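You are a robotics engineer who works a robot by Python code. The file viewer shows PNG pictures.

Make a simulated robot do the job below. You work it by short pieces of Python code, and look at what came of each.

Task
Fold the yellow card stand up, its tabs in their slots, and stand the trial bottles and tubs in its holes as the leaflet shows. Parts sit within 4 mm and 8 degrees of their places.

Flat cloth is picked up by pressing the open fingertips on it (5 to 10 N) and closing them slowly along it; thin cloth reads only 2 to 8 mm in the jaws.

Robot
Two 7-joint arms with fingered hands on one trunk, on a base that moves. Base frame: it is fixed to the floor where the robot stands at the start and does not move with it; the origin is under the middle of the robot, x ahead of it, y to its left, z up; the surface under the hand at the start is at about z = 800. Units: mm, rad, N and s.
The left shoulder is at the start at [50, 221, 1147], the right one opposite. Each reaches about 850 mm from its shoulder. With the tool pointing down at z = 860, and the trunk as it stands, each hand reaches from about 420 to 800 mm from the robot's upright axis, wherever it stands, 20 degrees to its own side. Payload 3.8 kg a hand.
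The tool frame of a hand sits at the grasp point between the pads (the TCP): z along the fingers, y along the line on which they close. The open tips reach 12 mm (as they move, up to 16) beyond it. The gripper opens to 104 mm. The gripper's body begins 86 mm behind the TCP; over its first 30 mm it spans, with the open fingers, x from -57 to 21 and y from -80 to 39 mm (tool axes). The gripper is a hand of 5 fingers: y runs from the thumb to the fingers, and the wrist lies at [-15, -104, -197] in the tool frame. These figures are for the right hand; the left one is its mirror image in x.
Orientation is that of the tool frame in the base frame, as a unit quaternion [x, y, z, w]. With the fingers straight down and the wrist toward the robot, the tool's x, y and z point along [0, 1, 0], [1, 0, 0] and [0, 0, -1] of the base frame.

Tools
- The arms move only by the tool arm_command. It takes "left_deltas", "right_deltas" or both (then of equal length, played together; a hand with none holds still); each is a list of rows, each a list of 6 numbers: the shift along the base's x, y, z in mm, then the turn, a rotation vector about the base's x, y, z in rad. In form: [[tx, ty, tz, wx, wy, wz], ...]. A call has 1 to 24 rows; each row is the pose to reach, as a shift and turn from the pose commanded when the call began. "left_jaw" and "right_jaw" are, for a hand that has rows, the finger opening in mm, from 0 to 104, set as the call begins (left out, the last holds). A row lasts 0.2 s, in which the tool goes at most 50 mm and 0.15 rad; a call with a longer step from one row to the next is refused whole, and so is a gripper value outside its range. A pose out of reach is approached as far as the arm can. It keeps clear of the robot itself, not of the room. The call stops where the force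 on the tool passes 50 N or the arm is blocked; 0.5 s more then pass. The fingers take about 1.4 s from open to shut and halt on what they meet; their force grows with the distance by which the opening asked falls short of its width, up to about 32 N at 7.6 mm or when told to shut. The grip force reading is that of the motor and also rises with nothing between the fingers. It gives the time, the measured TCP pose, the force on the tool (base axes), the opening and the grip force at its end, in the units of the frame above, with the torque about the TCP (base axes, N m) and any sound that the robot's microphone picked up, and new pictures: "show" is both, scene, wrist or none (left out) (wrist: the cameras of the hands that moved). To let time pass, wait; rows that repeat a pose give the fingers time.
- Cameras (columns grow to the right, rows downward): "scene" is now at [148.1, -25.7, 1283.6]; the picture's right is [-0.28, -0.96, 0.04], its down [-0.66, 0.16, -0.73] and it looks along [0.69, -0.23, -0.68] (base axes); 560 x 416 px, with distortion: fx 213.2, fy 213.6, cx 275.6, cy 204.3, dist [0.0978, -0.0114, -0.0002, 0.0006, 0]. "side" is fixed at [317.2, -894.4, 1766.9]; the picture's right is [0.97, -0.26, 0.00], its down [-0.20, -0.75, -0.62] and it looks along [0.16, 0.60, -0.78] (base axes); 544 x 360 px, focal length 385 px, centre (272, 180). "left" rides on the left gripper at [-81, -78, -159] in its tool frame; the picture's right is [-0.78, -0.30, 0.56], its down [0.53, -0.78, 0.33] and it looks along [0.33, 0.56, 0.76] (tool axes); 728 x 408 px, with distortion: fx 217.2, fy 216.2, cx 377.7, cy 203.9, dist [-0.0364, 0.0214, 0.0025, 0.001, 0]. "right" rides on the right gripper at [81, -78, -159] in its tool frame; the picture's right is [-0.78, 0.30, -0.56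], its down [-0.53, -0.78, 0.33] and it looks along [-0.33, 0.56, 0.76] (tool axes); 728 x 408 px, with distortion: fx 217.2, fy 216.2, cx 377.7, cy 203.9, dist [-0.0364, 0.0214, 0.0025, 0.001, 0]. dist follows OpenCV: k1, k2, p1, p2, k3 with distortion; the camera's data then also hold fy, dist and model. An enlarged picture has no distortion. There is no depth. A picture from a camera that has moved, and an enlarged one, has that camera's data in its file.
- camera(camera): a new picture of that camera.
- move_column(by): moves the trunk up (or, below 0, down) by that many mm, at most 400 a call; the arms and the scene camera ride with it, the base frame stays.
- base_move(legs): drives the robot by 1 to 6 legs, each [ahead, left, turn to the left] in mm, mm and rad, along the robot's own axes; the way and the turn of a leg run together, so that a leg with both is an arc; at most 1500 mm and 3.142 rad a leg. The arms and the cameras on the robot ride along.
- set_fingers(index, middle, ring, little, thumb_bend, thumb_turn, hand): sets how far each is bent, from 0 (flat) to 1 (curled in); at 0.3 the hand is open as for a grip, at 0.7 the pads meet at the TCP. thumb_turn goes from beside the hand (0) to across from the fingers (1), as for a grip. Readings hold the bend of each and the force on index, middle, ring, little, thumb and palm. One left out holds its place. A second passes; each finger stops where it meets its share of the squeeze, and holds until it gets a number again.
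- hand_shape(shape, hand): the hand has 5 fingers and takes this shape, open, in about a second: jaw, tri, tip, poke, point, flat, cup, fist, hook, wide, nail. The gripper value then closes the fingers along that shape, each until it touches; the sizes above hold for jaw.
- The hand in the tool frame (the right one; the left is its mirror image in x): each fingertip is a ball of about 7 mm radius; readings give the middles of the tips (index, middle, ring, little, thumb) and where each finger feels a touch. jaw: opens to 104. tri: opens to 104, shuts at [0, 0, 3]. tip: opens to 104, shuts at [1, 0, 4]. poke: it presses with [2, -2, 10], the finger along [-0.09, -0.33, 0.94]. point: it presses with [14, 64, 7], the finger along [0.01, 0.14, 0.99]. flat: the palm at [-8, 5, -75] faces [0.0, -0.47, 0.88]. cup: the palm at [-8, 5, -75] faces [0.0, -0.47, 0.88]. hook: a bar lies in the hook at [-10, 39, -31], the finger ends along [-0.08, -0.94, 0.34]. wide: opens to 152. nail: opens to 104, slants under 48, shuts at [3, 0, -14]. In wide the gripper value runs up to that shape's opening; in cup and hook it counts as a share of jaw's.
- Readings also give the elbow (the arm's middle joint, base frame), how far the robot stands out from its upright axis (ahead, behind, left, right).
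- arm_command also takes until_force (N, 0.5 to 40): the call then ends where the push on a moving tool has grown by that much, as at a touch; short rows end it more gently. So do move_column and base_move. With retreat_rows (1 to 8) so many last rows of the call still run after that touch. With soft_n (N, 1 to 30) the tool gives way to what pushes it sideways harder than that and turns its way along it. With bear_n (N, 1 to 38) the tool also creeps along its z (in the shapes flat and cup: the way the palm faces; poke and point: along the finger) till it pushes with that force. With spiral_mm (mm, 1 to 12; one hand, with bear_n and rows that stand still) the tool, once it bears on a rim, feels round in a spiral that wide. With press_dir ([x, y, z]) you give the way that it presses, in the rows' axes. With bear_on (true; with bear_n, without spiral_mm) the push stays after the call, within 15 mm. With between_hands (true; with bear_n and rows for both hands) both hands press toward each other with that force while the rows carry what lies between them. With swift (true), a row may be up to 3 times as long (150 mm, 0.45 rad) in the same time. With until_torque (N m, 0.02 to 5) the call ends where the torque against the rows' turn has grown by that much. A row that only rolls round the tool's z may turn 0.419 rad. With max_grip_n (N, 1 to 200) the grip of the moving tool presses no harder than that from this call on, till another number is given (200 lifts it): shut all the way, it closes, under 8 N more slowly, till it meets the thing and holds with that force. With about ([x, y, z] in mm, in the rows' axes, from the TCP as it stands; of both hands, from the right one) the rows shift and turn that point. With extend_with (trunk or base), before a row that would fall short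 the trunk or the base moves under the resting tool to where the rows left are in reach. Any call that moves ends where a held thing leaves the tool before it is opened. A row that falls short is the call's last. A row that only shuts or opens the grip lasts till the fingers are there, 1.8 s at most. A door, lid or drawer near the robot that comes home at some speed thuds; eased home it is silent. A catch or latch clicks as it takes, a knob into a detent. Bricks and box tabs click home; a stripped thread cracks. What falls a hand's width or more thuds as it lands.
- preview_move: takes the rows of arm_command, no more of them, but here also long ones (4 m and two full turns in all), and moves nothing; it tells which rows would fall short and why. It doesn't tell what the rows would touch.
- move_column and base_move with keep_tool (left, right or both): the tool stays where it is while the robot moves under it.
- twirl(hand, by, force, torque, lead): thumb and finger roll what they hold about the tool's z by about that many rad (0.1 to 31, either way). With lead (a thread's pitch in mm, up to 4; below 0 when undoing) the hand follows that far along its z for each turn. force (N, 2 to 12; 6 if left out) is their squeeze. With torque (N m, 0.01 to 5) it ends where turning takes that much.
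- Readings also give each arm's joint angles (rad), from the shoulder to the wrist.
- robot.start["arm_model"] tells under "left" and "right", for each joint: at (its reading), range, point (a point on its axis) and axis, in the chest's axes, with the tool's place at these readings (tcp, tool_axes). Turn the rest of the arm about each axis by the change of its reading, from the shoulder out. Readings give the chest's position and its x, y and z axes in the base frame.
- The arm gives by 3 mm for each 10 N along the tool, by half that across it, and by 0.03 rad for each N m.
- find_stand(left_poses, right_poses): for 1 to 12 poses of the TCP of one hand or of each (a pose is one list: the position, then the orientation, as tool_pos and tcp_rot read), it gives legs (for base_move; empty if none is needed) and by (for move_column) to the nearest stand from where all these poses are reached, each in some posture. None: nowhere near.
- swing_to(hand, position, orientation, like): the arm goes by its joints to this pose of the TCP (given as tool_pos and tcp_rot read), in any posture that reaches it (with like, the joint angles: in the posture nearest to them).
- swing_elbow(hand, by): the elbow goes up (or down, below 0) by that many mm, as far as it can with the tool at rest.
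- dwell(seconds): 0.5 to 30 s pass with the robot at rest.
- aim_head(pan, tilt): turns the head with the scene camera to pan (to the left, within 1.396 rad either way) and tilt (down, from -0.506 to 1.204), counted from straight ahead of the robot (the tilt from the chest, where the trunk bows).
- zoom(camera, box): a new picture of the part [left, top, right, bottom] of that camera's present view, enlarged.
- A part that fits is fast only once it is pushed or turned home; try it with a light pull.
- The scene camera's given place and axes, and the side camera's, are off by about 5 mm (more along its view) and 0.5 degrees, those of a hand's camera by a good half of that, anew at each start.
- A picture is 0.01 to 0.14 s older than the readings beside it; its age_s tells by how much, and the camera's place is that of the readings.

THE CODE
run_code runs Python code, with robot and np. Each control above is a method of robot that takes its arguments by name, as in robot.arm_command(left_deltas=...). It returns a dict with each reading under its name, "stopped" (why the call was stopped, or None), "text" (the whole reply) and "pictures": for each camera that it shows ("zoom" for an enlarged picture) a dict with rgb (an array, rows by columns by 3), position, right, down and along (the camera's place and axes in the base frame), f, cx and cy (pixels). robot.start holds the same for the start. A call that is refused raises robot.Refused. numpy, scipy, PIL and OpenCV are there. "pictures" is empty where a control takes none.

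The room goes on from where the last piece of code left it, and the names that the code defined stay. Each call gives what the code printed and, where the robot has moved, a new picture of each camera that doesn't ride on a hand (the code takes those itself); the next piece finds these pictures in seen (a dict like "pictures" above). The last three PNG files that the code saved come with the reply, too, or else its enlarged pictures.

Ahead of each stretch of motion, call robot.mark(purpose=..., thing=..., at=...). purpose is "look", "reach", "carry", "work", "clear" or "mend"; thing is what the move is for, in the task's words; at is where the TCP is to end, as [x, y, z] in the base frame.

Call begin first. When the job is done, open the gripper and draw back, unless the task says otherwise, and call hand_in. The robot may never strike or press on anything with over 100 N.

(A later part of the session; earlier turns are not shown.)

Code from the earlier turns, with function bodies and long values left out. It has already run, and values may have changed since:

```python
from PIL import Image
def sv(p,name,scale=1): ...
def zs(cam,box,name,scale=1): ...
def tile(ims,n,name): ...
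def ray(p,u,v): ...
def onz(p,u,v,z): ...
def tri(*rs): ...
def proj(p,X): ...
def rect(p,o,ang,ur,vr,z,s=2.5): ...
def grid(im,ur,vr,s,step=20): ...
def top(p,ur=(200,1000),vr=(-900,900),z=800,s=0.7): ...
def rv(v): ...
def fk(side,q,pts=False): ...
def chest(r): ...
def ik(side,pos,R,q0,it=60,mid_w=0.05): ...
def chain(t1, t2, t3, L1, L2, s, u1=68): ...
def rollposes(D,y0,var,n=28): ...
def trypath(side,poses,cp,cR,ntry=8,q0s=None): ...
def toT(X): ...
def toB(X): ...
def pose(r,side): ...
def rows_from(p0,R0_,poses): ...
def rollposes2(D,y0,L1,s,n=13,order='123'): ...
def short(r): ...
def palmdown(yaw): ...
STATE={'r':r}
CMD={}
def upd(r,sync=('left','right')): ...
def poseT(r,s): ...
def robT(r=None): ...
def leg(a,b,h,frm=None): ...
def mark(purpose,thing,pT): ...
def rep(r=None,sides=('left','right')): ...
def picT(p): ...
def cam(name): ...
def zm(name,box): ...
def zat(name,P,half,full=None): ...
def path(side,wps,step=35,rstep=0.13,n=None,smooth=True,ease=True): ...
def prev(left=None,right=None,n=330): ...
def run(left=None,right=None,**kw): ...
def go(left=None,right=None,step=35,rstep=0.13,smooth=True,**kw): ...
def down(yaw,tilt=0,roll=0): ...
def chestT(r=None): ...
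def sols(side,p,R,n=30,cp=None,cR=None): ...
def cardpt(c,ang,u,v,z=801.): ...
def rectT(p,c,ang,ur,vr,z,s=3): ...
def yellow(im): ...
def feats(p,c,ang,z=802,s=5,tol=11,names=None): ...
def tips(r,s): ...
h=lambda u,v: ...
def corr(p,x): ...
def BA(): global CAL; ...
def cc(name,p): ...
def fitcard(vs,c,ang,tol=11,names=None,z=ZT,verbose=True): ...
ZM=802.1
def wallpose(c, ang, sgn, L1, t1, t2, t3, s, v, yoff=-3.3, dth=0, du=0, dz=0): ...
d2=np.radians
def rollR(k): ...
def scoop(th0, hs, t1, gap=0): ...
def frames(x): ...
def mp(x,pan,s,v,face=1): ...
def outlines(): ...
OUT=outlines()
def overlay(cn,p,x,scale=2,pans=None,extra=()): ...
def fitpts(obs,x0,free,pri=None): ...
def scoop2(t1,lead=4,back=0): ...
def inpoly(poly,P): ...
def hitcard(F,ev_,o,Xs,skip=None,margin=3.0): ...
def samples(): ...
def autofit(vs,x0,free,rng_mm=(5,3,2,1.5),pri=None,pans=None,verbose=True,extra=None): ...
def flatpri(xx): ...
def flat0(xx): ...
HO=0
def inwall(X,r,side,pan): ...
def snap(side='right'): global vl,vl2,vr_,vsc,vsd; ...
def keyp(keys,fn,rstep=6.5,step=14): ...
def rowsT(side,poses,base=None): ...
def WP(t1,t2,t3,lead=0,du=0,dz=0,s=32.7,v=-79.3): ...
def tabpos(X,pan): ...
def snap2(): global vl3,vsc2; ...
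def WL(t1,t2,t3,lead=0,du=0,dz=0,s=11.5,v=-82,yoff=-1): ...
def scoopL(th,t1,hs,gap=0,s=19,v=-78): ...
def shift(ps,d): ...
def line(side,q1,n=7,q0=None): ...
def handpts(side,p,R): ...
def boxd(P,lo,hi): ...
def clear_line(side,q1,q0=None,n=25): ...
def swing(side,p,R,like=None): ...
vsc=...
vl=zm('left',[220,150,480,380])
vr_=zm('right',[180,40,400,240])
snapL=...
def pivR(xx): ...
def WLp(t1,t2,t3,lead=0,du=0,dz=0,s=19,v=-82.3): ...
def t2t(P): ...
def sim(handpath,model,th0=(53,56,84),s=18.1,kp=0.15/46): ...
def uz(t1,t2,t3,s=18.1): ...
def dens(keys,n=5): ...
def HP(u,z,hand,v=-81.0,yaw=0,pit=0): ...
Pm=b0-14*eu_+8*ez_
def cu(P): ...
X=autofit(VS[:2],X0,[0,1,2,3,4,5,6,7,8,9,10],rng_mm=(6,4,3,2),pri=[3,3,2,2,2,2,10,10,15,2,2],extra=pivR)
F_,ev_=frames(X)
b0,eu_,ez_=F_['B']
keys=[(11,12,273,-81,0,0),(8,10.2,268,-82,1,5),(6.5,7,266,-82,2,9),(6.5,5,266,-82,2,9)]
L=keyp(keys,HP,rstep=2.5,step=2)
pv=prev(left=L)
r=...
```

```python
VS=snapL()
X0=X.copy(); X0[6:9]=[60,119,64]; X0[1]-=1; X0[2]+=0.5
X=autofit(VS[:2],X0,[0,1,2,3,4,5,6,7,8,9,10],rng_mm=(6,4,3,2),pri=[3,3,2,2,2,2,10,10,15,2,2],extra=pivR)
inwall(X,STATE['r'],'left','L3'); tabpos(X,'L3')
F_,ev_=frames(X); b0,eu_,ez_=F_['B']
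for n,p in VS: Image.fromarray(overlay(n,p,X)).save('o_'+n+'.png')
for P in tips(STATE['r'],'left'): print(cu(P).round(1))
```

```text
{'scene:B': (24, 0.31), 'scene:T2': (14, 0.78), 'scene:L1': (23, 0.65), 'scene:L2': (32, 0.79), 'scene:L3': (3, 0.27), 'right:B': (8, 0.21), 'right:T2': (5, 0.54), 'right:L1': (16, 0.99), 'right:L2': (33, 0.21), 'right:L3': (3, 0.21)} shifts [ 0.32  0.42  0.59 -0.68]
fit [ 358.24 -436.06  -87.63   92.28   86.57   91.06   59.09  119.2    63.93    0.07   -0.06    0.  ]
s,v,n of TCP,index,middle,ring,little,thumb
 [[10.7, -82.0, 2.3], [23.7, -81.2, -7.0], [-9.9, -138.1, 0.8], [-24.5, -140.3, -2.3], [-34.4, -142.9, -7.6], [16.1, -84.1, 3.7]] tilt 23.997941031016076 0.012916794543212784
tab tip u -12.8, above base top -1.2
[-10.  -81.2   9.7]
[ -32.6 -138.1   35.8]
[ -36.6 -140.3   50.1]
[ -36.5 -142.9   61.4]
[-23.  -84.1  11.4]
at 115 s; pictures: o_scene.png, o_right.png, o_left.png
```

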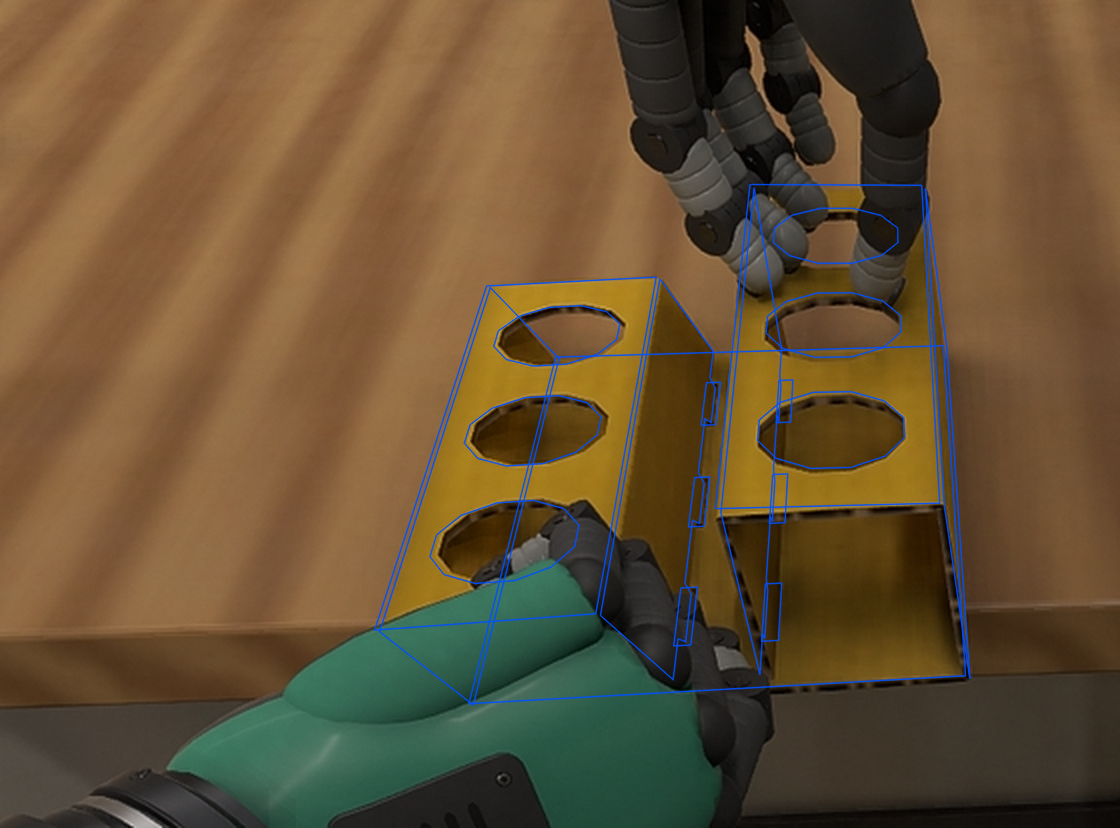

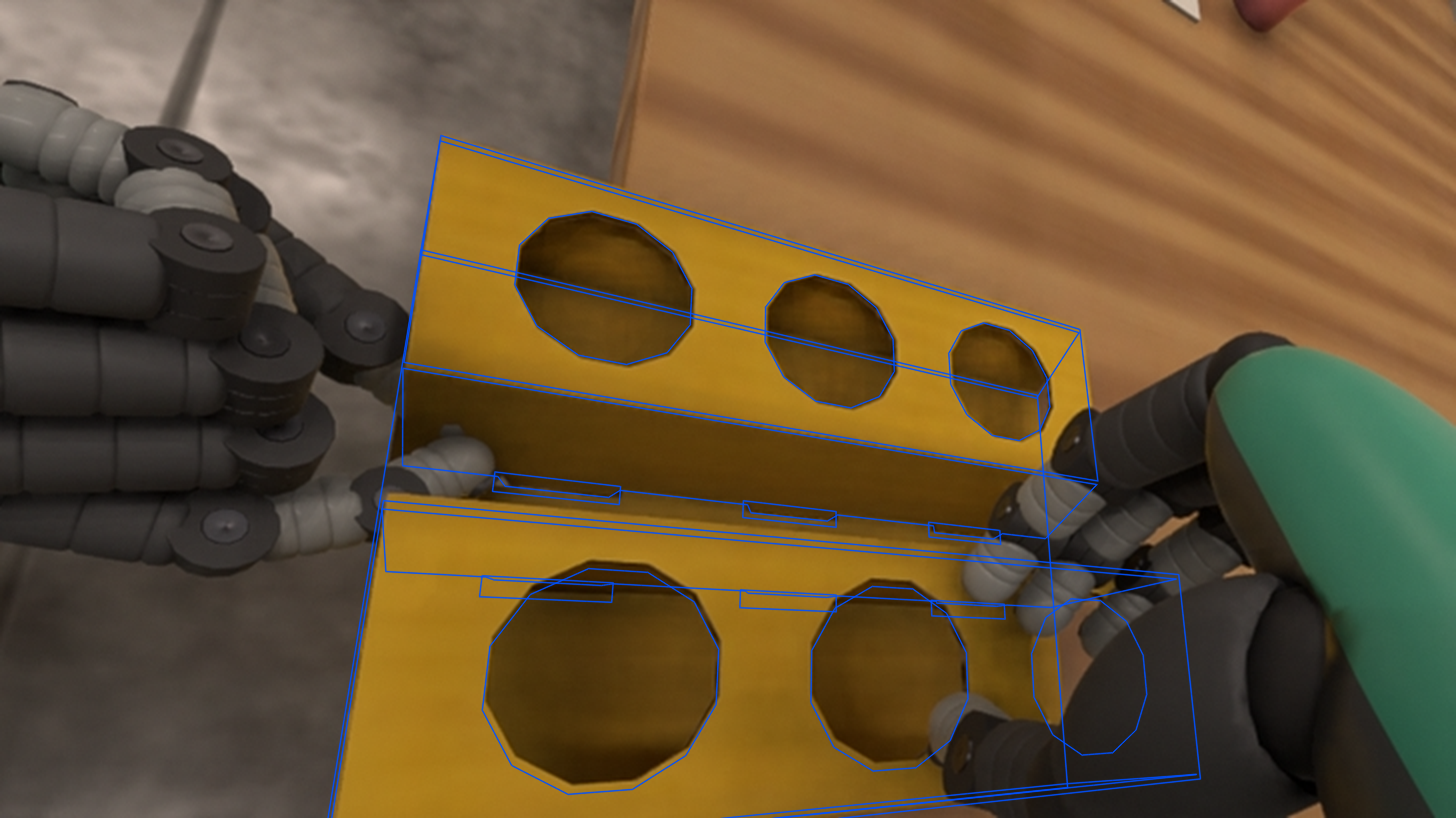

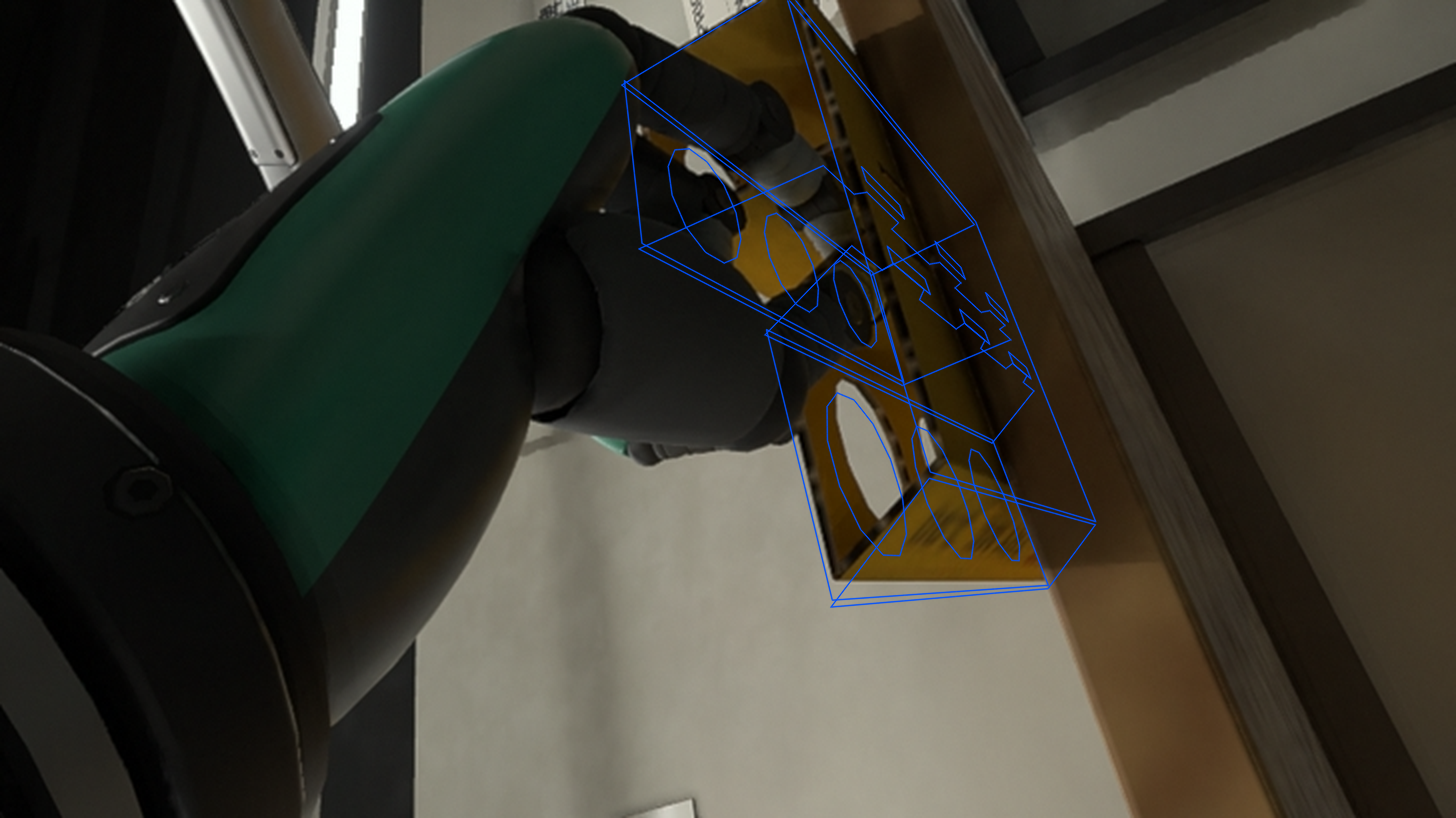

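```python
Xs=X.copy()
keys=[(6.5,5,266,-82,2,9),(3.8,5.2,275,-82,2,12)]
L=keyp(keys,HP,rstep=2.5,step=2)
pv=prev(left=L); print(len(L),pv)
if pv=='ok':
    mark('work','square the low tier',L[-1][0])
    r=run(left=L,until_force=6); rep(r); print(r['left_fingertips'],r['left_bend'],r['left_touch'],r.get('right_still pressing with'))
    VS=snapL()
    X=autofit(VS[:2],X,[0,1,2,3,4,5,6,7,8,9,10],rng_mm=(6,4,3,2),pri=[3,3,2,2,2,2,10,10,15,2,2],extra=pivR)
    inwall(X,STATE['r'],'left','L3'); tabpos(X,'L3')
    z1=zat('right',Pm-25*ev_,62); z2=zat('scene',Pm,36); z3=zat('left',Pm-95*ev_+10*ez_,90)
```

```text
4 ok
t 115.8 stopped None robT [-334.19 -515.71    0.01] chest [-405.2, -411.7, 981.2] [ 0.89 -0.28 -0.37]
  left pT [ 275.77 -419.3   819.7 ] z [ 0.98  0.03 -0.2 ] y [ 0.01 -1.   -0.08] F [-3.31  5.34  1.7 ] M [-0.19 -0.12 -0.04] w 0.0 g 25.9 ff [24.1, 0.0, 0.0, 0.1, 28.3, 0.0] 
    q [1.714, 1.134, -1.6, 2.258, -0.016, -0.499, -0.08] elbow [-79.93 -43.32 927.7 ]
  right pT [ 379.74 -470.38  872.  ] z [ 0.04 -0.05 -1.  ] y [ 0.42  0.91 -0.03] F [ 2.43 -4.57 21.6 ] M [ 0.37  0.02 -0.05] w 23.5 g 0.0 ff [22.1, 0.1, 0.0, 0.1, 0.1, 0.0] 
    q [1.887, 0.031, -0.925, 0.764, 1.285, -1.384, -0.517] elbow [  74.08 -718.58  962.3 ]
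[[-7.9, 13.8, 2.0], [10.8, -7.0, -58.3], [24.9, -10.1, -62.7], [35.6, -9.2, -66.9], [-6.3, 1.4, -1.3]] [0.67, 1.0, 1.0, 1.0, 0.72, 0.99] [[-9.8, 11.7, 1.6], None, None, None, [-4.9, 3.6, -1.3]] 24
{'scene:B': (22, 0.36), 'scene:T2': (32, 0.73), 'scene:L1': (21, 0.76), 'scene:L2': (33, 0.77), 'scene:L3': (3, 0.29), 'right:B': (9, 0.28), 'right:T2': (5, 1.16), 'right:L1': (24, 0.68), 'right:L2': (31, 0.48), 'right:L3': (2, 0.08)} shifts [ 0.58  0.48  0.12 -0.21]
fit [ 358.17 -436.56  -85.55   92.53   87.42   91.02   58.43  120.32   63.48    0.02   -0.08    0.  ]
s,v,n of TCP,index,middle,ring,little,thumb
 [[10.0, -80.8, 0.8], [24.3, -81.3, -6.4], [-14.1, -135.4, -2.1], [-28.2, -136.7, -7.3], [-37.3, -138.8, -14.1], [15.7, -83.4, 3.0]] tilt 32.472244744272885 -3.607436544959561
tab tip u -13.1, above base top -1.8
at 116 s; pictures: scene, side, 548_zoom.png, 550_zoom.png, 552_zoom.png
```

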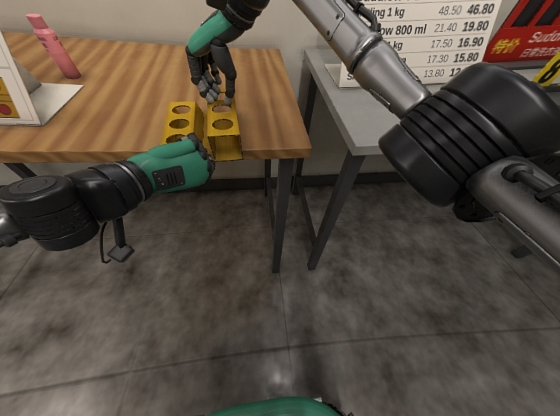

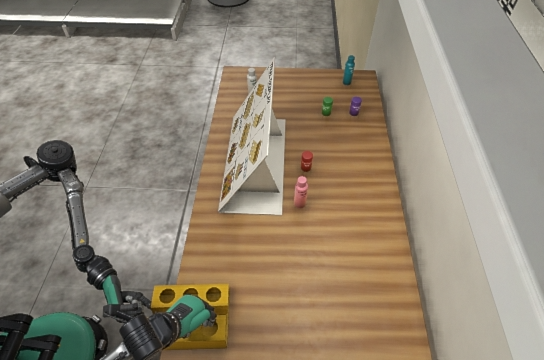

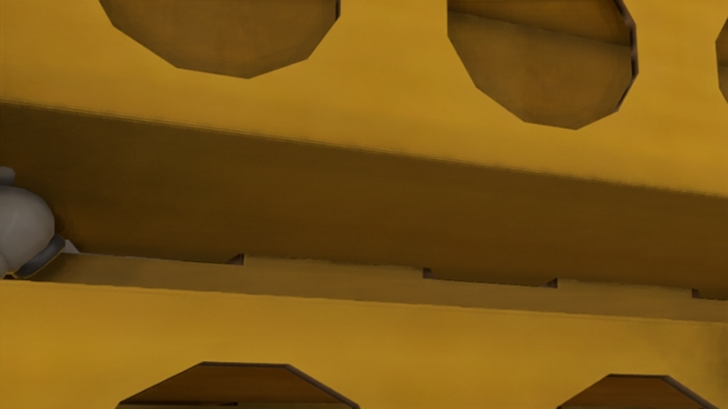

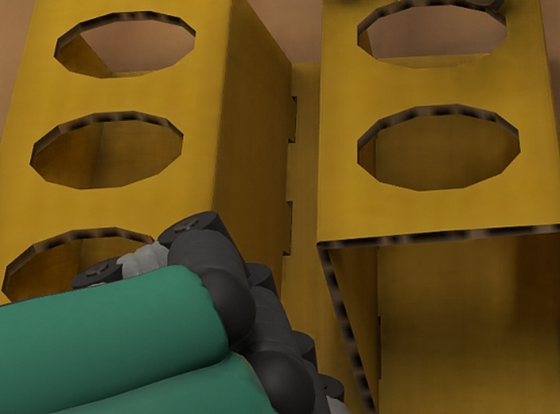

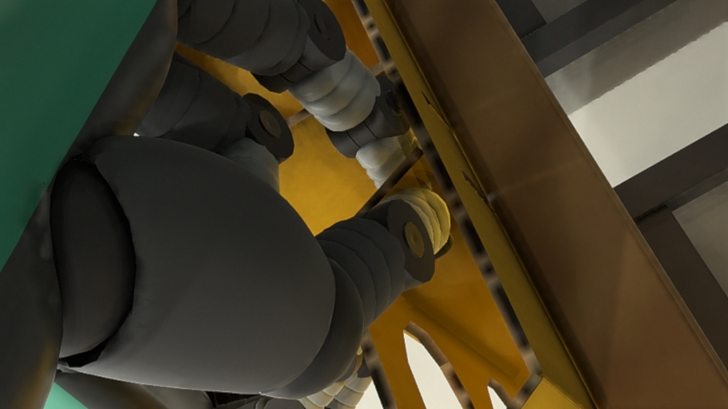

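```python
F_,ev_=frames(X); b0,eu_,ez_=F_['B']
z2=zat('scene',b0+40*eu_-95*ev_+28*ez_,30)
z4=zat('side',b0+95*ev_+20*ez_,30)
z5=zat('scene',b0-45*eu_-60*ev_+28*ez_,35)
```

```text
at 116 s; pictures: 555_zoom.png, 557_zoom.png, 559_zoom.png
```

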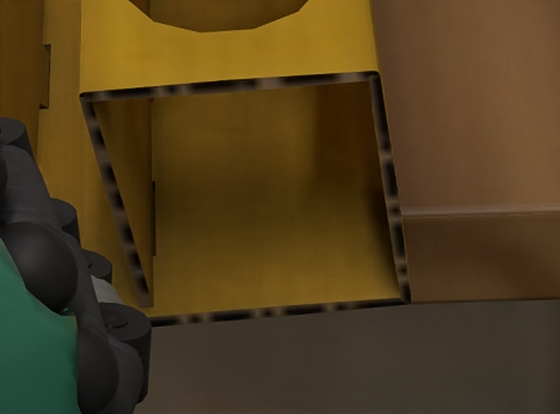

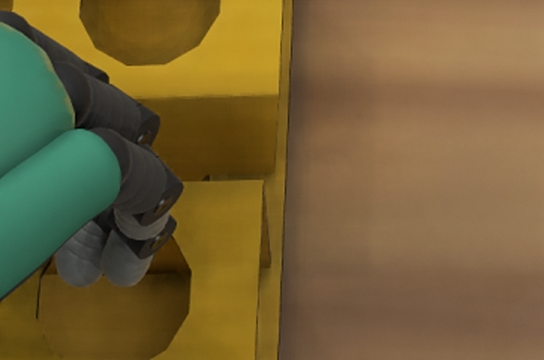

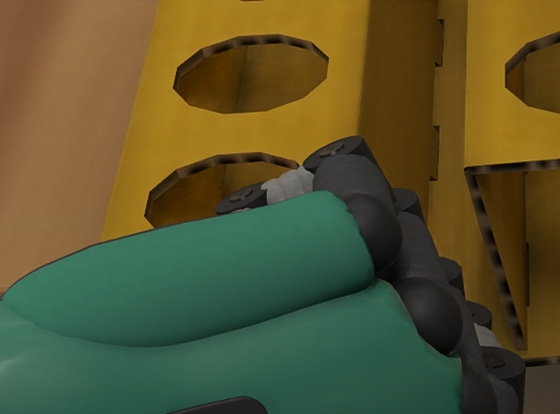

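```python
q2=cc('scene',z2)
def onv(q,a,v):
    o,d=ray(q,*a); t=(v-(o-b0)@ev_)/(d@ev_); return cu(o+t*d)
for v in (-94,-95,-96):
    print(v,[onv(q2,a,v)[[0,2]].round(1).tolist() for a in [(85,97),(374,76),(405,300),(160,320)]], onv(q2,(147,306),v+3)[[0,2]].round(1))
print({k:np.array(v[0]).min(0).tolist()+np.array(v[0]).max(0).tolist() for k,v in OUT.items()},HO)
```

```text
-94 [[9.3, 53.9], [65.1, 54.6], [67.1, -1.2], [14.5, -1.4]] [12.1  0.3]
-95 [[9.5, 54.6], [65.1, 55.2], [67.1, -0.4], [14.6, -0.6]] [12.2  1.1]
-96 [[9.6, 55.2], [65.1, 55.9], [67.1, 0.4], [14.8, 0.2]] [12.3  1.9]
{'B': [-68, -95, 68, 95], 'T1': [0.0, -95.0, 56.2, 95.0], 'T2': [0.0, -95.0, 56.2, 95.0], 'T3': [0.0, -95.0, 57.0, 95.0], 'L1': [0.0, -95.0, 30.0, 95.0], 'L2': [0.0, -95.0, 56.2, 95.0], 'L3': [0.0, -95.0, 31.0, 95.0]} 0
at 116 s; pictures: none, as the robot has not moved
```

```python
pL,RL=CMD['left']
mark('clear','low tier of the card stand',pL-26*RL[:,2])
r=robot.set_fingers(hand='left',index=0.655,thumb_bend=0.655); STATE['r']=r; rep(r); print(r['left_fingertips'],r['left_bend'],r['left_touch'],r.get('right_still pressing with'))
VS=snapL()
X=autofit(VS[:2],X,[0,1,2,3,4,5,6,7,8,9,10],rng_mm=(6,4,3,2),pri=[3,3,2,2,2,2,10,10,15,2,2],extra=pivR)
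inwall(X,STATE['r'],'left','L3'); tabpos(X,'L3')
F_,ev_=frames(X); b0,eu_,ez_=F_['B']
for P in tips(STATE['r'],'left'): print(cu(P).round(1))
z1=zat('right',Pm-25*ev_,62); z2=zat('scene',Pm,36); z3=zat('left',Pm-95*ev_+10*ez_,90)
```

```text
t 117.3 stopped None robT [-334.07 -515.78    0.01] chest [-406.2, -412.4, 981.0] [ 0.89 -0.28 -0.37]
  left pT [ 277.02 -420.58  818.6 ] z [ 0.98  0.04 -0.21] y [ 0.02 -1.   -0.08] F [0.49 1.42 2.4 ] M [-0.02  0.   -0.01] w 8.7 g 1.3 ff [2.6, 0.0, 0.0, 0.0, 0.0, 0.0] 
    q [1.712, 1.126, -1.599, 2.253, -0.01, -0.508, -0.077] elbow [-74.93 -42.85 929.3 ]
  right pT [ 379.8  -470.25  871.4 ] z [ 0.04 -0.05 -1.  ] y [ 0.42  0.91 -0.03] F [ 1.23 -4.12 23.7 ] M [0.47 0.03 0.01] w 21.5 g 0.0 ff [23.6, 0.0, 0.0, 0.0, 0.1, 0.0] 
    q [1.888, 0.031, -0.923, 0.764, 1.286, -1.386, -0.517] elbow [  74.08 -718.58  962.3 ]
[[-7.9, 13.8, 2.0], [10.8, -7.0, -58.3], [24.9, -10.1, -62.7], [35.6, -9.2, -66.9], [-2.6, -9.2, 1.1]] [0.67, 1.0, 1.0, 1.0, 0.65, 1.0] [[-15.8, 25.5, -8.8], None, None, None, None] 24
{'scene:B': (27, 0.17), 'scene:T2': (33, 0.57), 'scene:L1': (10, 0.25), 'scene:L2': (10, 0.21), 'right:B': (14, 0.17), 'right:T2': (5, 1.09), 'right:L1': (7, 0.4), 'right:L2': (10, 0.2)} shifts [ 0.84  0.37  0.17 -0.26]
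fit [ 358.64 -435.68  -85.77   91.35   87.73   91.01   52.12  163.3    63.48   -0.7     0.55    0.  ]
s,v,n of TCP,index,middle,ring,little,thumb
 [[-29.0, -80.3, -15.4], [-21.8, -80.7, -29.7], [-50.7, -134.7, -4.0], [-65.2, -136.0, 0.1], [-76.6, -138.0, 0.0], [-25.7, -79.2, -6.4]] tilt -3.6132028849936693 -3.1588247348906373
tab tip u -45.4, above base top -40.7
[ -7.9 -80.7   8. ]
[ -28.8 -134.7   40.6]
[ -30.6 -136.    55.6]
[ -28.8 -138.    66.8]
[-30.3 -79.2  15.5]
at 117 s; pictures: scene, side, 566_zoom.png, 568_zoom.png, 570_zoom.png
```

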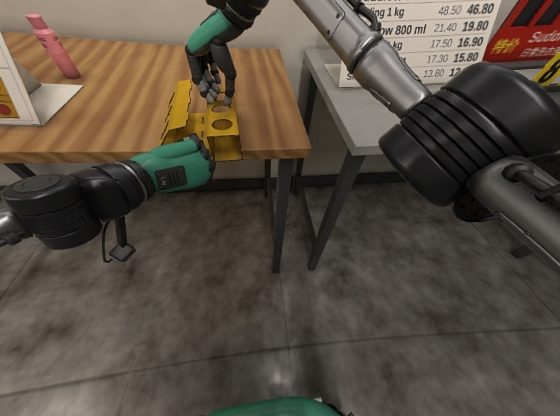

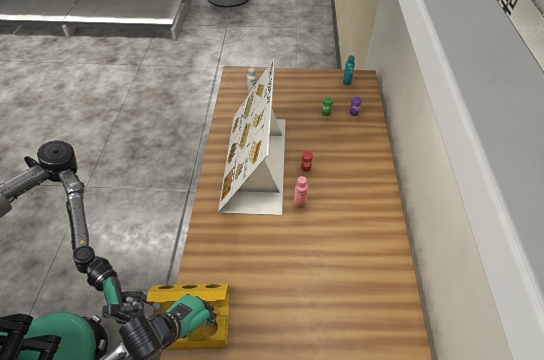

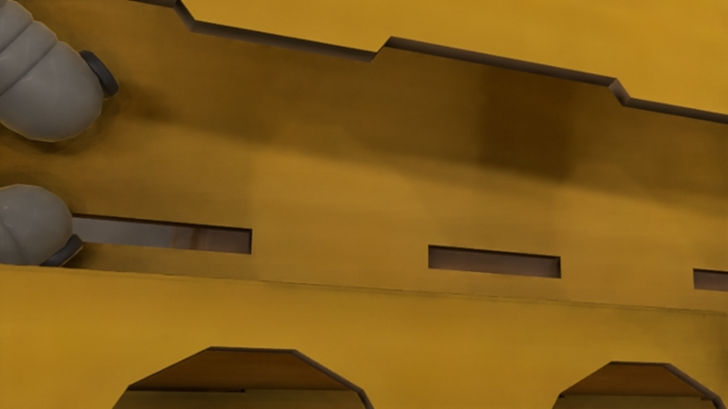

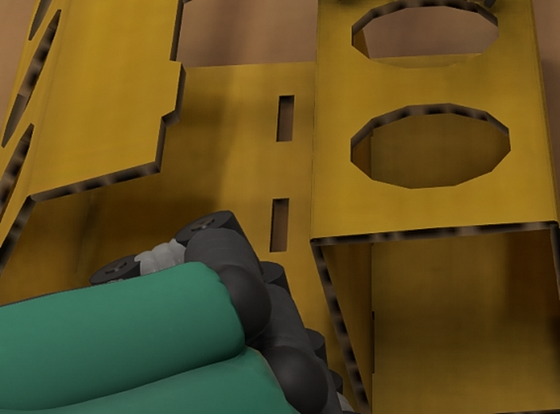

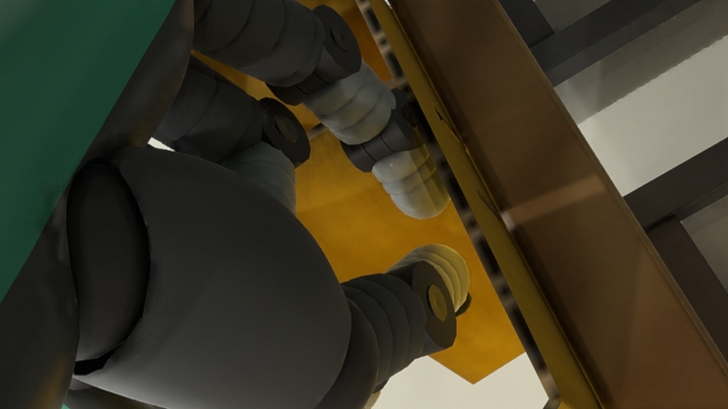

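```python
X0=X.copy(); X0[6:9]=[45,70,55]; X0[9:11]=0
best=None
for n,p in VS[:2]: Image.fromarray(overlay(n,p,X0)).save('o_'+n+'.png')
sv(vl,'c.png',2)
```

```text
at 117 s; pictures: o_scene.png, o_right.png, c.png
```

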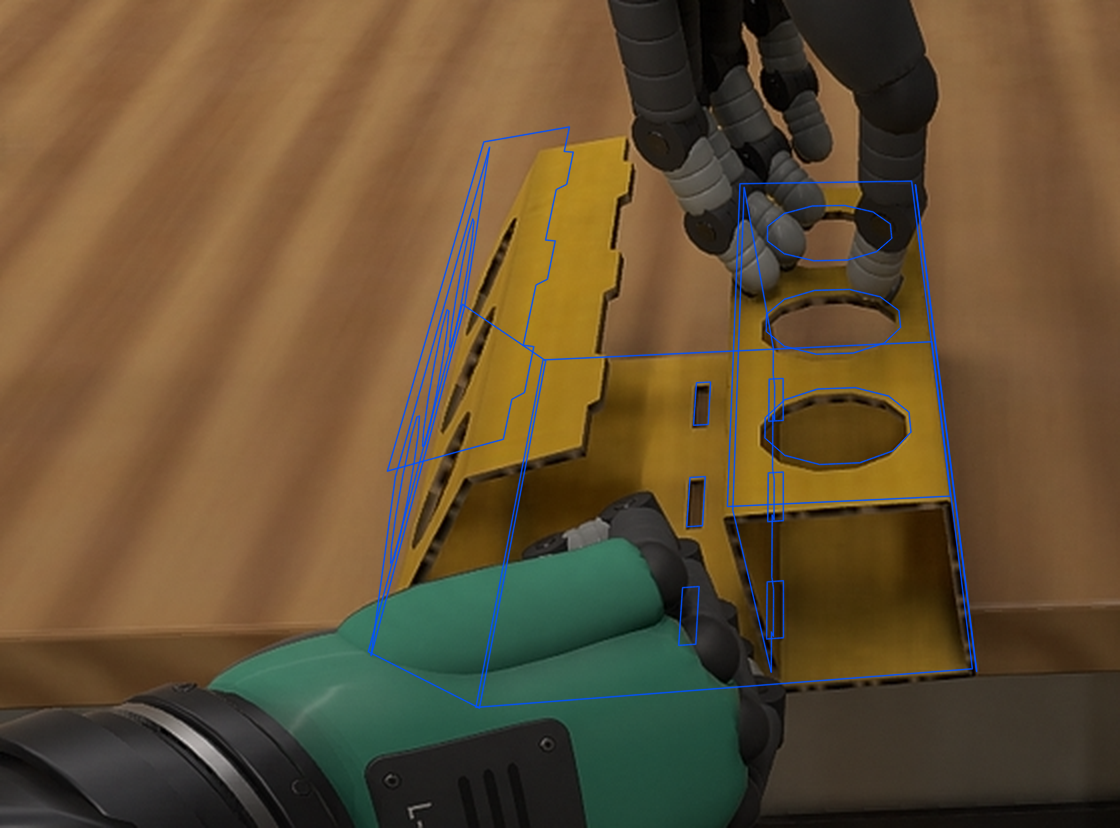

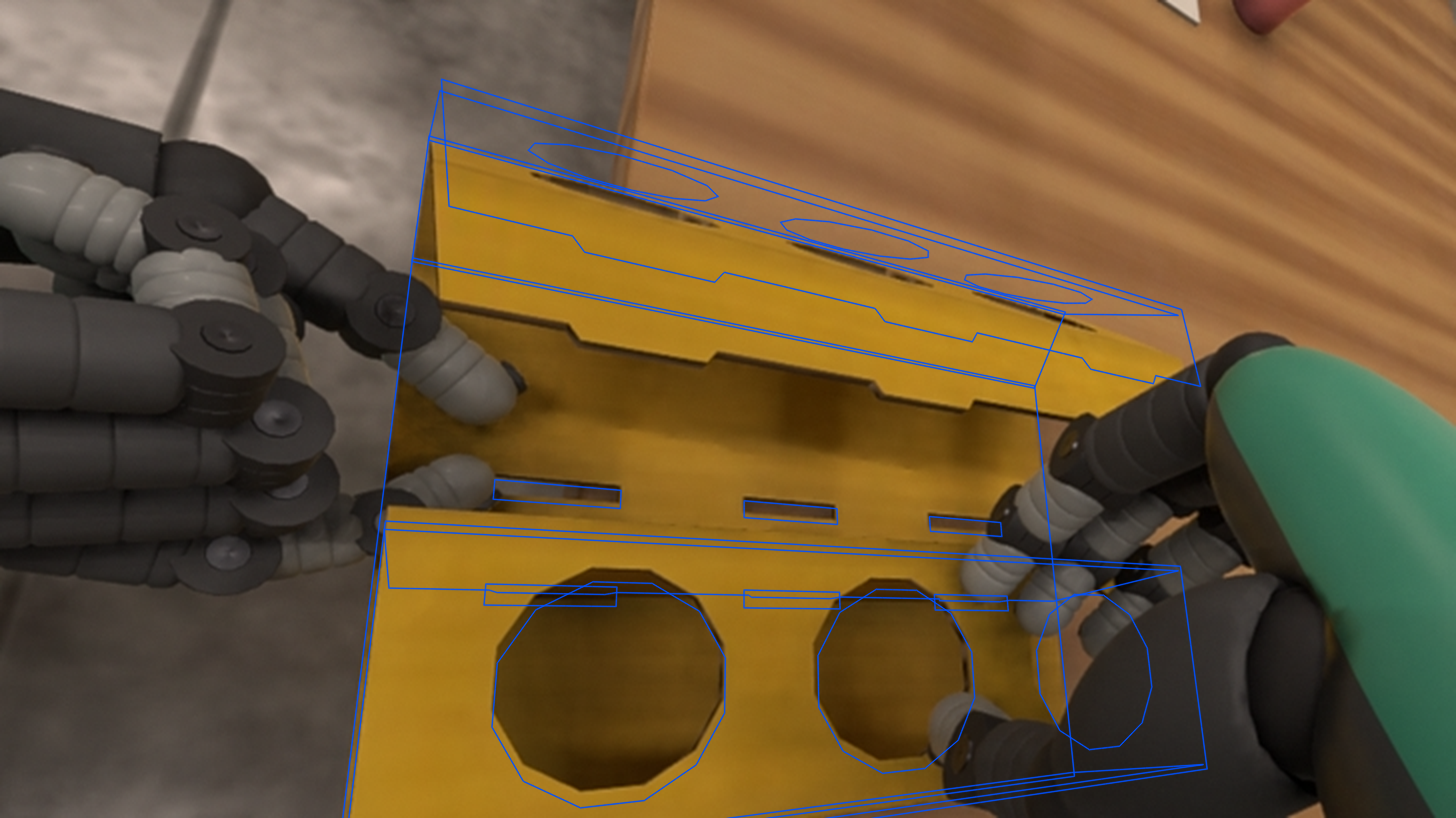

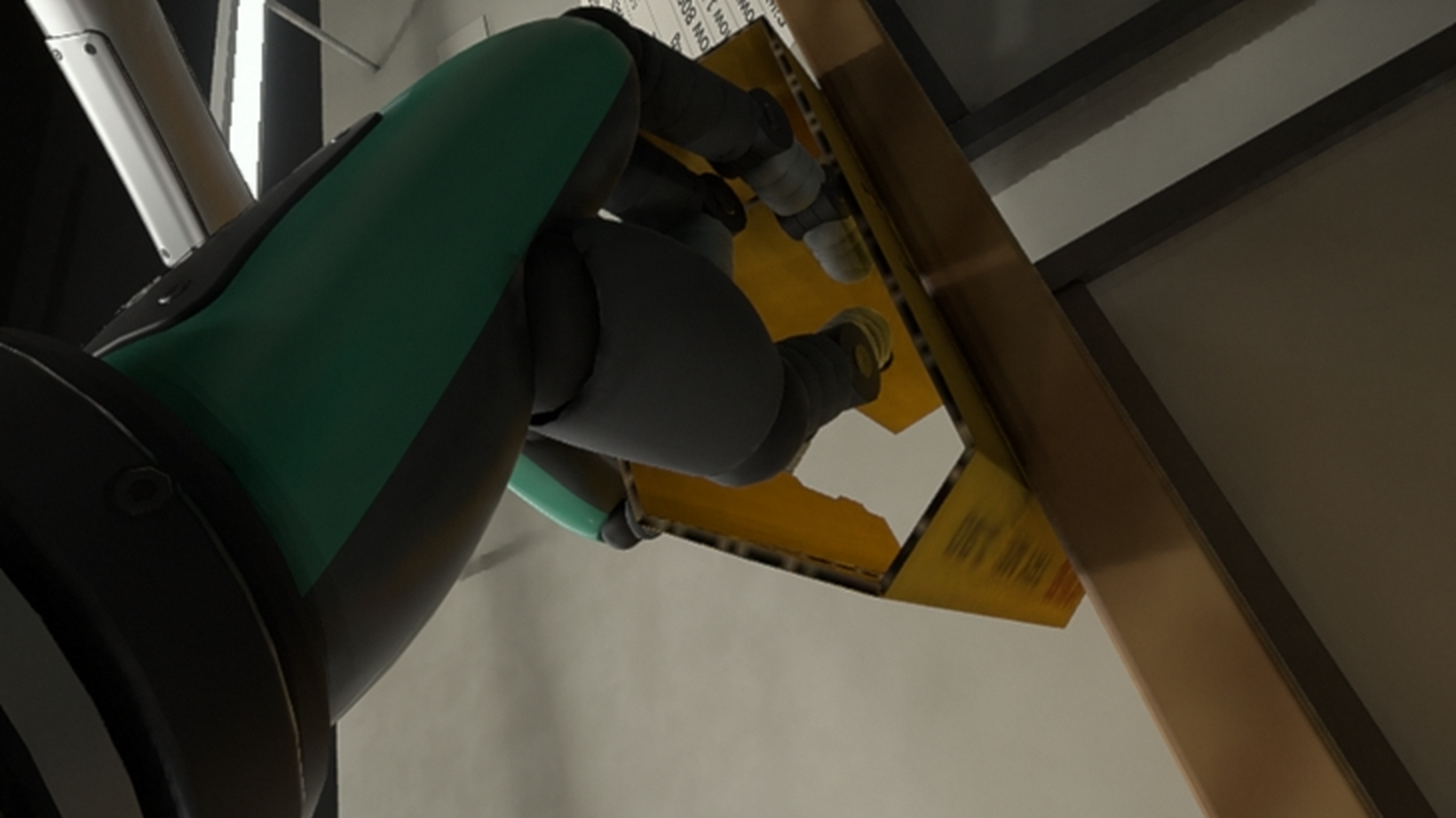

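```python
X0=X.copy(); X0[6:9]=[48,80,43]; X0[9:11]=0; X0[3:6]=[92.5,87.5,91.5]
X=autofit(VS[:2],X0,[0,1,2,3,4,5,6,7,8,9,10],rng_mm=(8,6,4,3,2),pri=[3,3,2,2,2,2,10,10,15,1,1],extra=pivR)
tabpos(X,'L3')
F_,ev_=frames(X); b0,eu_,ez_=F_['B']
for n,p in VS: Image.fromarray(overlay(n,p,X)).save('o_'+n+'.png')
```

```text
{'scene:B': (29, 0.24), 'scene:T2': (31, 0.41), 'scene:L3': (17, 0.27), 'right:B': (16, 0.13), 'right:T2': (4, 1.04), 'right:L1': (7, 0.9), 'right:L3': (12, 0.41)} shifts [ 0.75  0.49  0.09 -0.13]
fit [ 358.66 -435.71  -85.67   91.51   87.1    91.18   63.62   60.85   58.4    -0.44    0.3     0.  ]
tab tip u -18.6, above base top 70.5
at 117 s; pictures: o_scene.png, o_right.png, o_left.png
```

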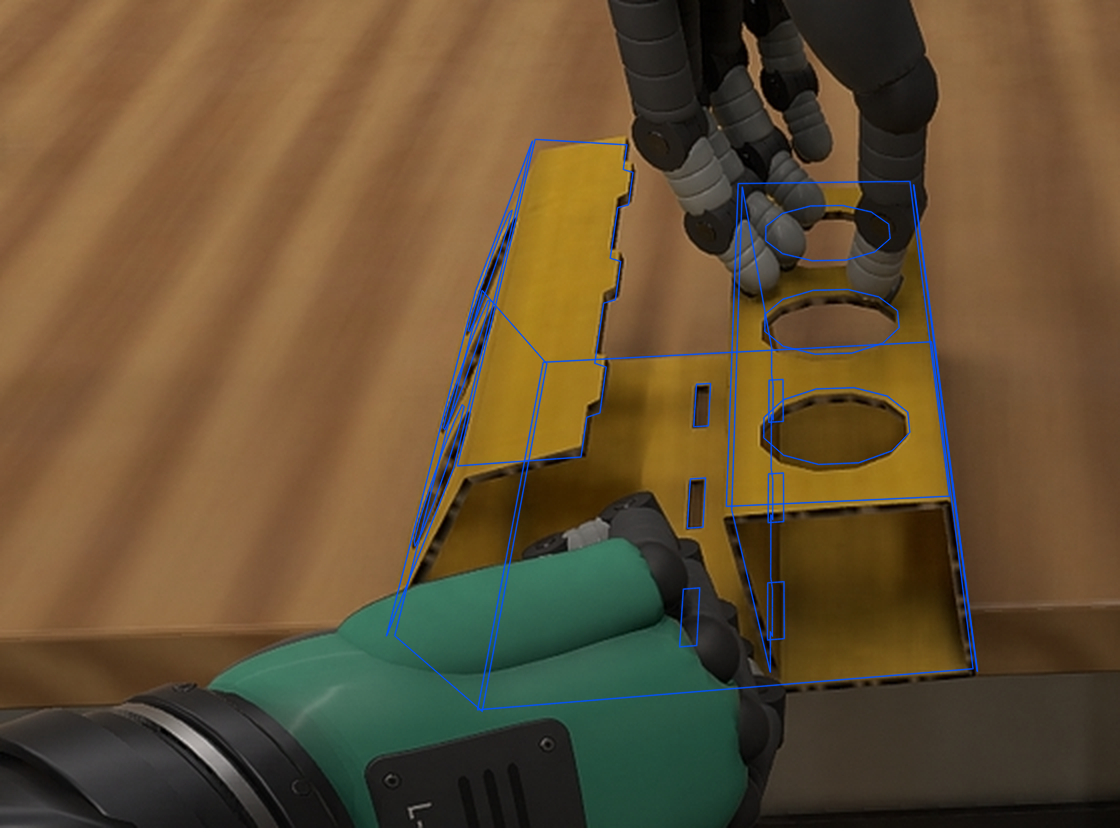

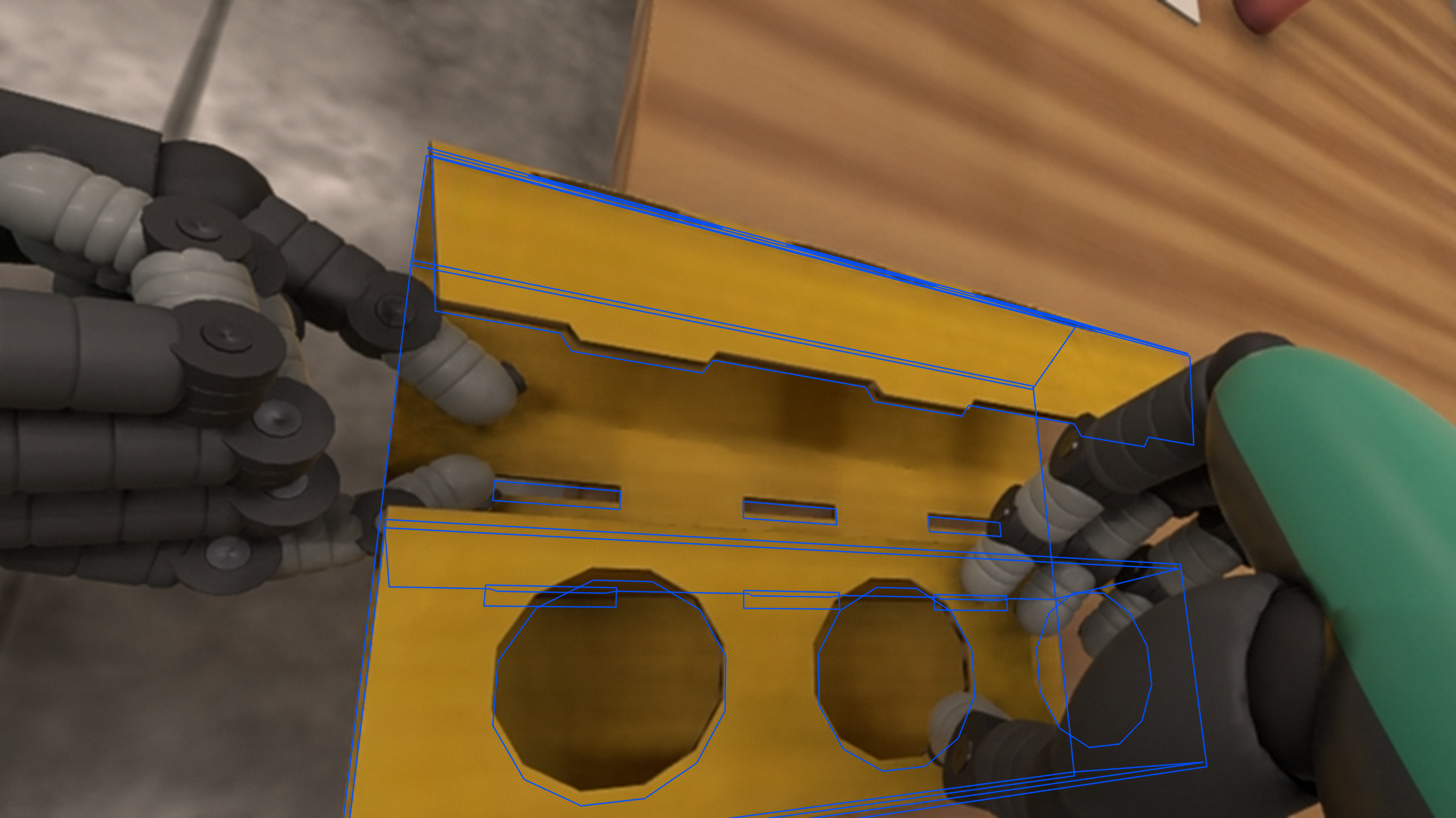

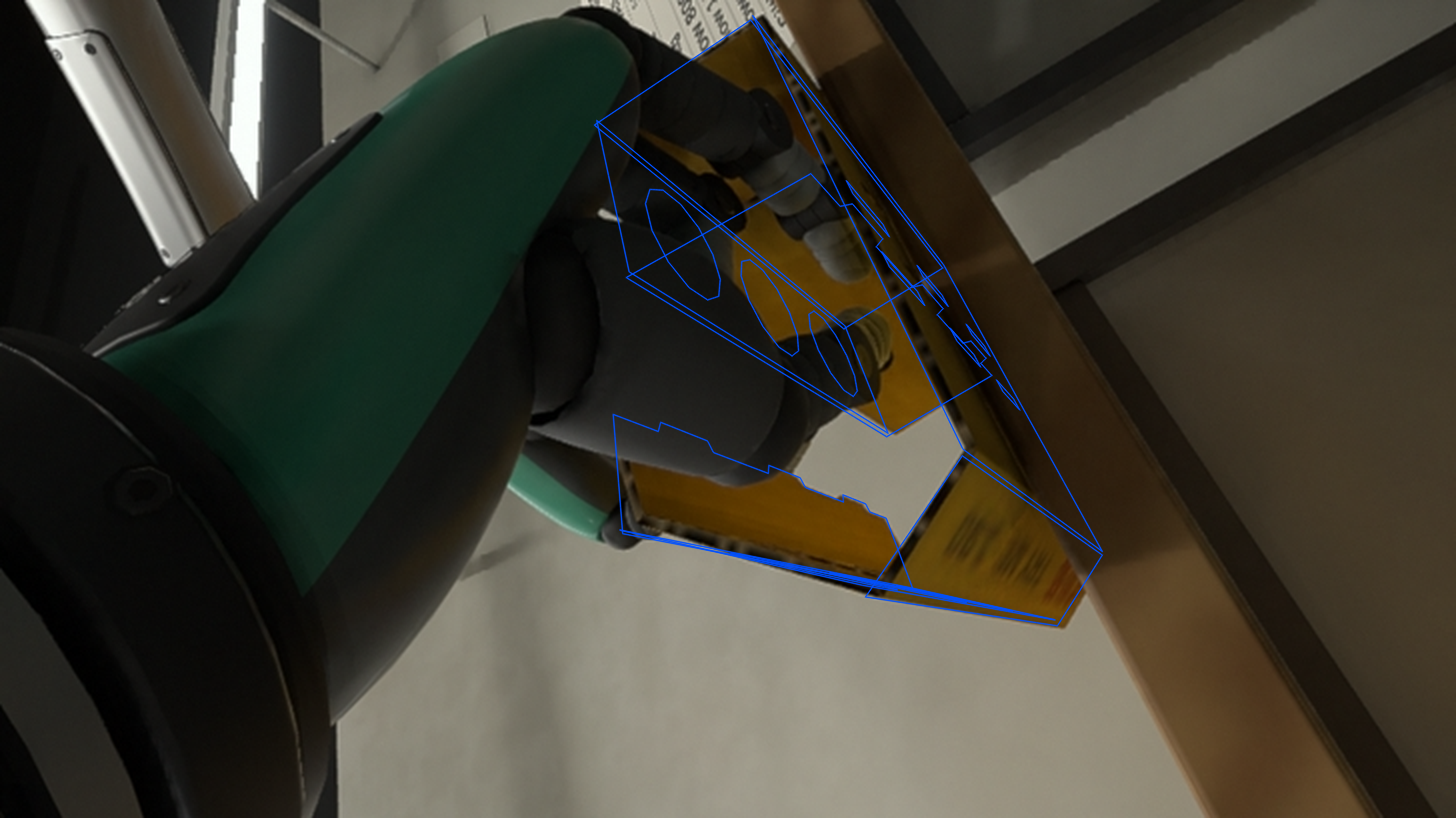

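```python
qs,qr,ql=cc('scene',vsc),cc('right',vr_),cc('left',vl)
P6,e=tri(ray(qs,*h(465,482)),ray(qr,*h(432,143)),ray(ql,*h(640,520))); print('c6',cu(P6),np.round(e,1))
P6b,e=tri(ray(qs,*h(465,482)),ray(qr,*h(432,143))); print('c6',cu(P6b),np.round(e,1))
Ps,e=tri(ray(qs,*h(584,452)),ray(qr,*h(440,302))); print('shoulder',cu(Ps),np.round(e,1))
for nm,a in [('c4',(968,452)),('c5',(880,588)),('c6',(640,520)),('tall outer',(763,22))]: print(nm,onv(ql,h(*a),-95))
print('c6 scene',onv(qs,h(465,482),-95),'sh',onv(qs,h(584,452),-92),'tall top inner',onv(qs,h(728,519),-95),onv(qs,h(948,502),-95),onv(qs,h(972,674),-95))
print('c6 right',onv(qr,h(432,143),-95))
```

```text
c6 [-50.5  -94.48  69.68] [1.3 3.8 2.6]
c6 [-50.9  -95.24  71.45] [2.4 2.4]
shoulder [-21.38 -91.56  74.3 ] [1. 1.]
c4 [-69.05 -95.    -1.81]
c5 [-82.3  -95.    23.22]
c6 [-49.   -95.    67.34]
tall outer [ 62.92 -95.    -3.07]
c6 scene [-49.03 -95.    69.84] sh [-20.35 -92.    74.07] tall top inner [ 10.15 -95.    54.87] [ 66.12 -95.    55.49] [ 67.68 -95.    -0.92]
c6 right [-54.68 -95.    70.18]
at 117 s; pictures: none, as the robot has not moved
```

```python
X[6:9]=[62,65,45]; X[9:11]=0
def HQ(u,v,z,roll,pit=10,Xc=None):
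    Xc=X if Xc is None else Xc
    ang=d2(Xc[2]); et=np.array([np.cos(ang),np.sin(ang),0]); ev=np.array([-np.sin(ang),np.cos(ang),0]); ez=np.array([0,0,1.]); eu=-et
    th=d2(roll); y=-(-np.sin(th)*eu+np.cos(th)*ez); R=np.c_[np.cross(y,ev),y,ev]
    R=rv(eu*d2(pit))@R
    return np.array([Xc[0],Xc[1],ZM])+u*et+v*ev+z*ez,R
F_,ev_=frames(X); b0,eu_,ez_=F_['B']
print(cu(poseT(STATE['r'],'left')[0]))
CMD['left']=poseT(STATE['r'],'left')
L=path('left',[HQ(-24,-92,21,273,11),HQ(-32.5,-116,23,271,10)],step=14)
L2=[HQ(-32.5,-100,19.5,271,10),HQ(-32.5,-84,17.5,271,10)]
pv=prev(left=L+L2); print(len(L),pv)
if pv=='ok':
    mark('mend','outer wall of the low tier',L2[-1][0])
    r=run(left=L)
    r=robot.set_fingers(hand='left',index=0.30,thumb_bend=0.28); STATE['r']=r; rep(r); print(r['left_fingertips'],r['left_bend'],r.get('right_still pressing with'))
    for P in tips(STATE['r'],'left'): print(cu(P).round(1))
    VS=snapL()
```

```text
[-21.25 -80.26  16.5 ]
3 ok
t 120.5 stopped None robT [-334.07 -515.78    0.01] chest [-405.9, -412.3, 981.0] [ 0.89 -0.28 -0.37]
  left pT [ 239.36 -412.1   823.6 ] z [ 0.98  0.07 -0.17] y [ 0.07 -1.   -0.02] F [ 1.16 -0.67 -0.1 ] M [ 0.03 -0.02 -0.01] w 98.0 g 0.0 ff [0.0, 0.0, 0.0, 0.0, 0.1, 0.0] 
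    q [1.587, 1.215, -1.532, 2.402, -0.199, -0.602, 0.058] elbow [-105.77  -31.42  919.5 ]
  right pT [ 380.59 -470.41  871.3 ] z [ 0.04 -0.05 -1.  ] y [ 0.42  0.91 -0.03] F [ 2.22 -3.27 22.9 ] M [0.42 0.01 0.01] w 23.0 g 0.0 ff [23.2, 0.0, 0.0, 0.0, 0.0, 0.0] 
    q [1.887, 0.031, -0.923, 0.764, 1.286, -1.384, -0.517] elbow [  74.08 -718.58  962.3 ]
[[-5.5, 51.3, 4.4], [10.8, -7.0, -58.3], [24.9, -10.1, -62.7], [35.6, -9.2, -66.9], [-0.5, -60.4, 0.8]] [0.34, 1.0, 1.0, 1.0, 0.34, 0.97] 24
[  18.6 -114.2   14.1]
[ -39.5 -172.7   42.4]
[ -42.3 -174.5   57.1]
[ -41.1 -176.8   68.4]
[ -92.9 -116.    22.3]
at 121 s; pictures: scene, side, 576_zoom.png, 577_zoom.png, 578_zoom.png
```

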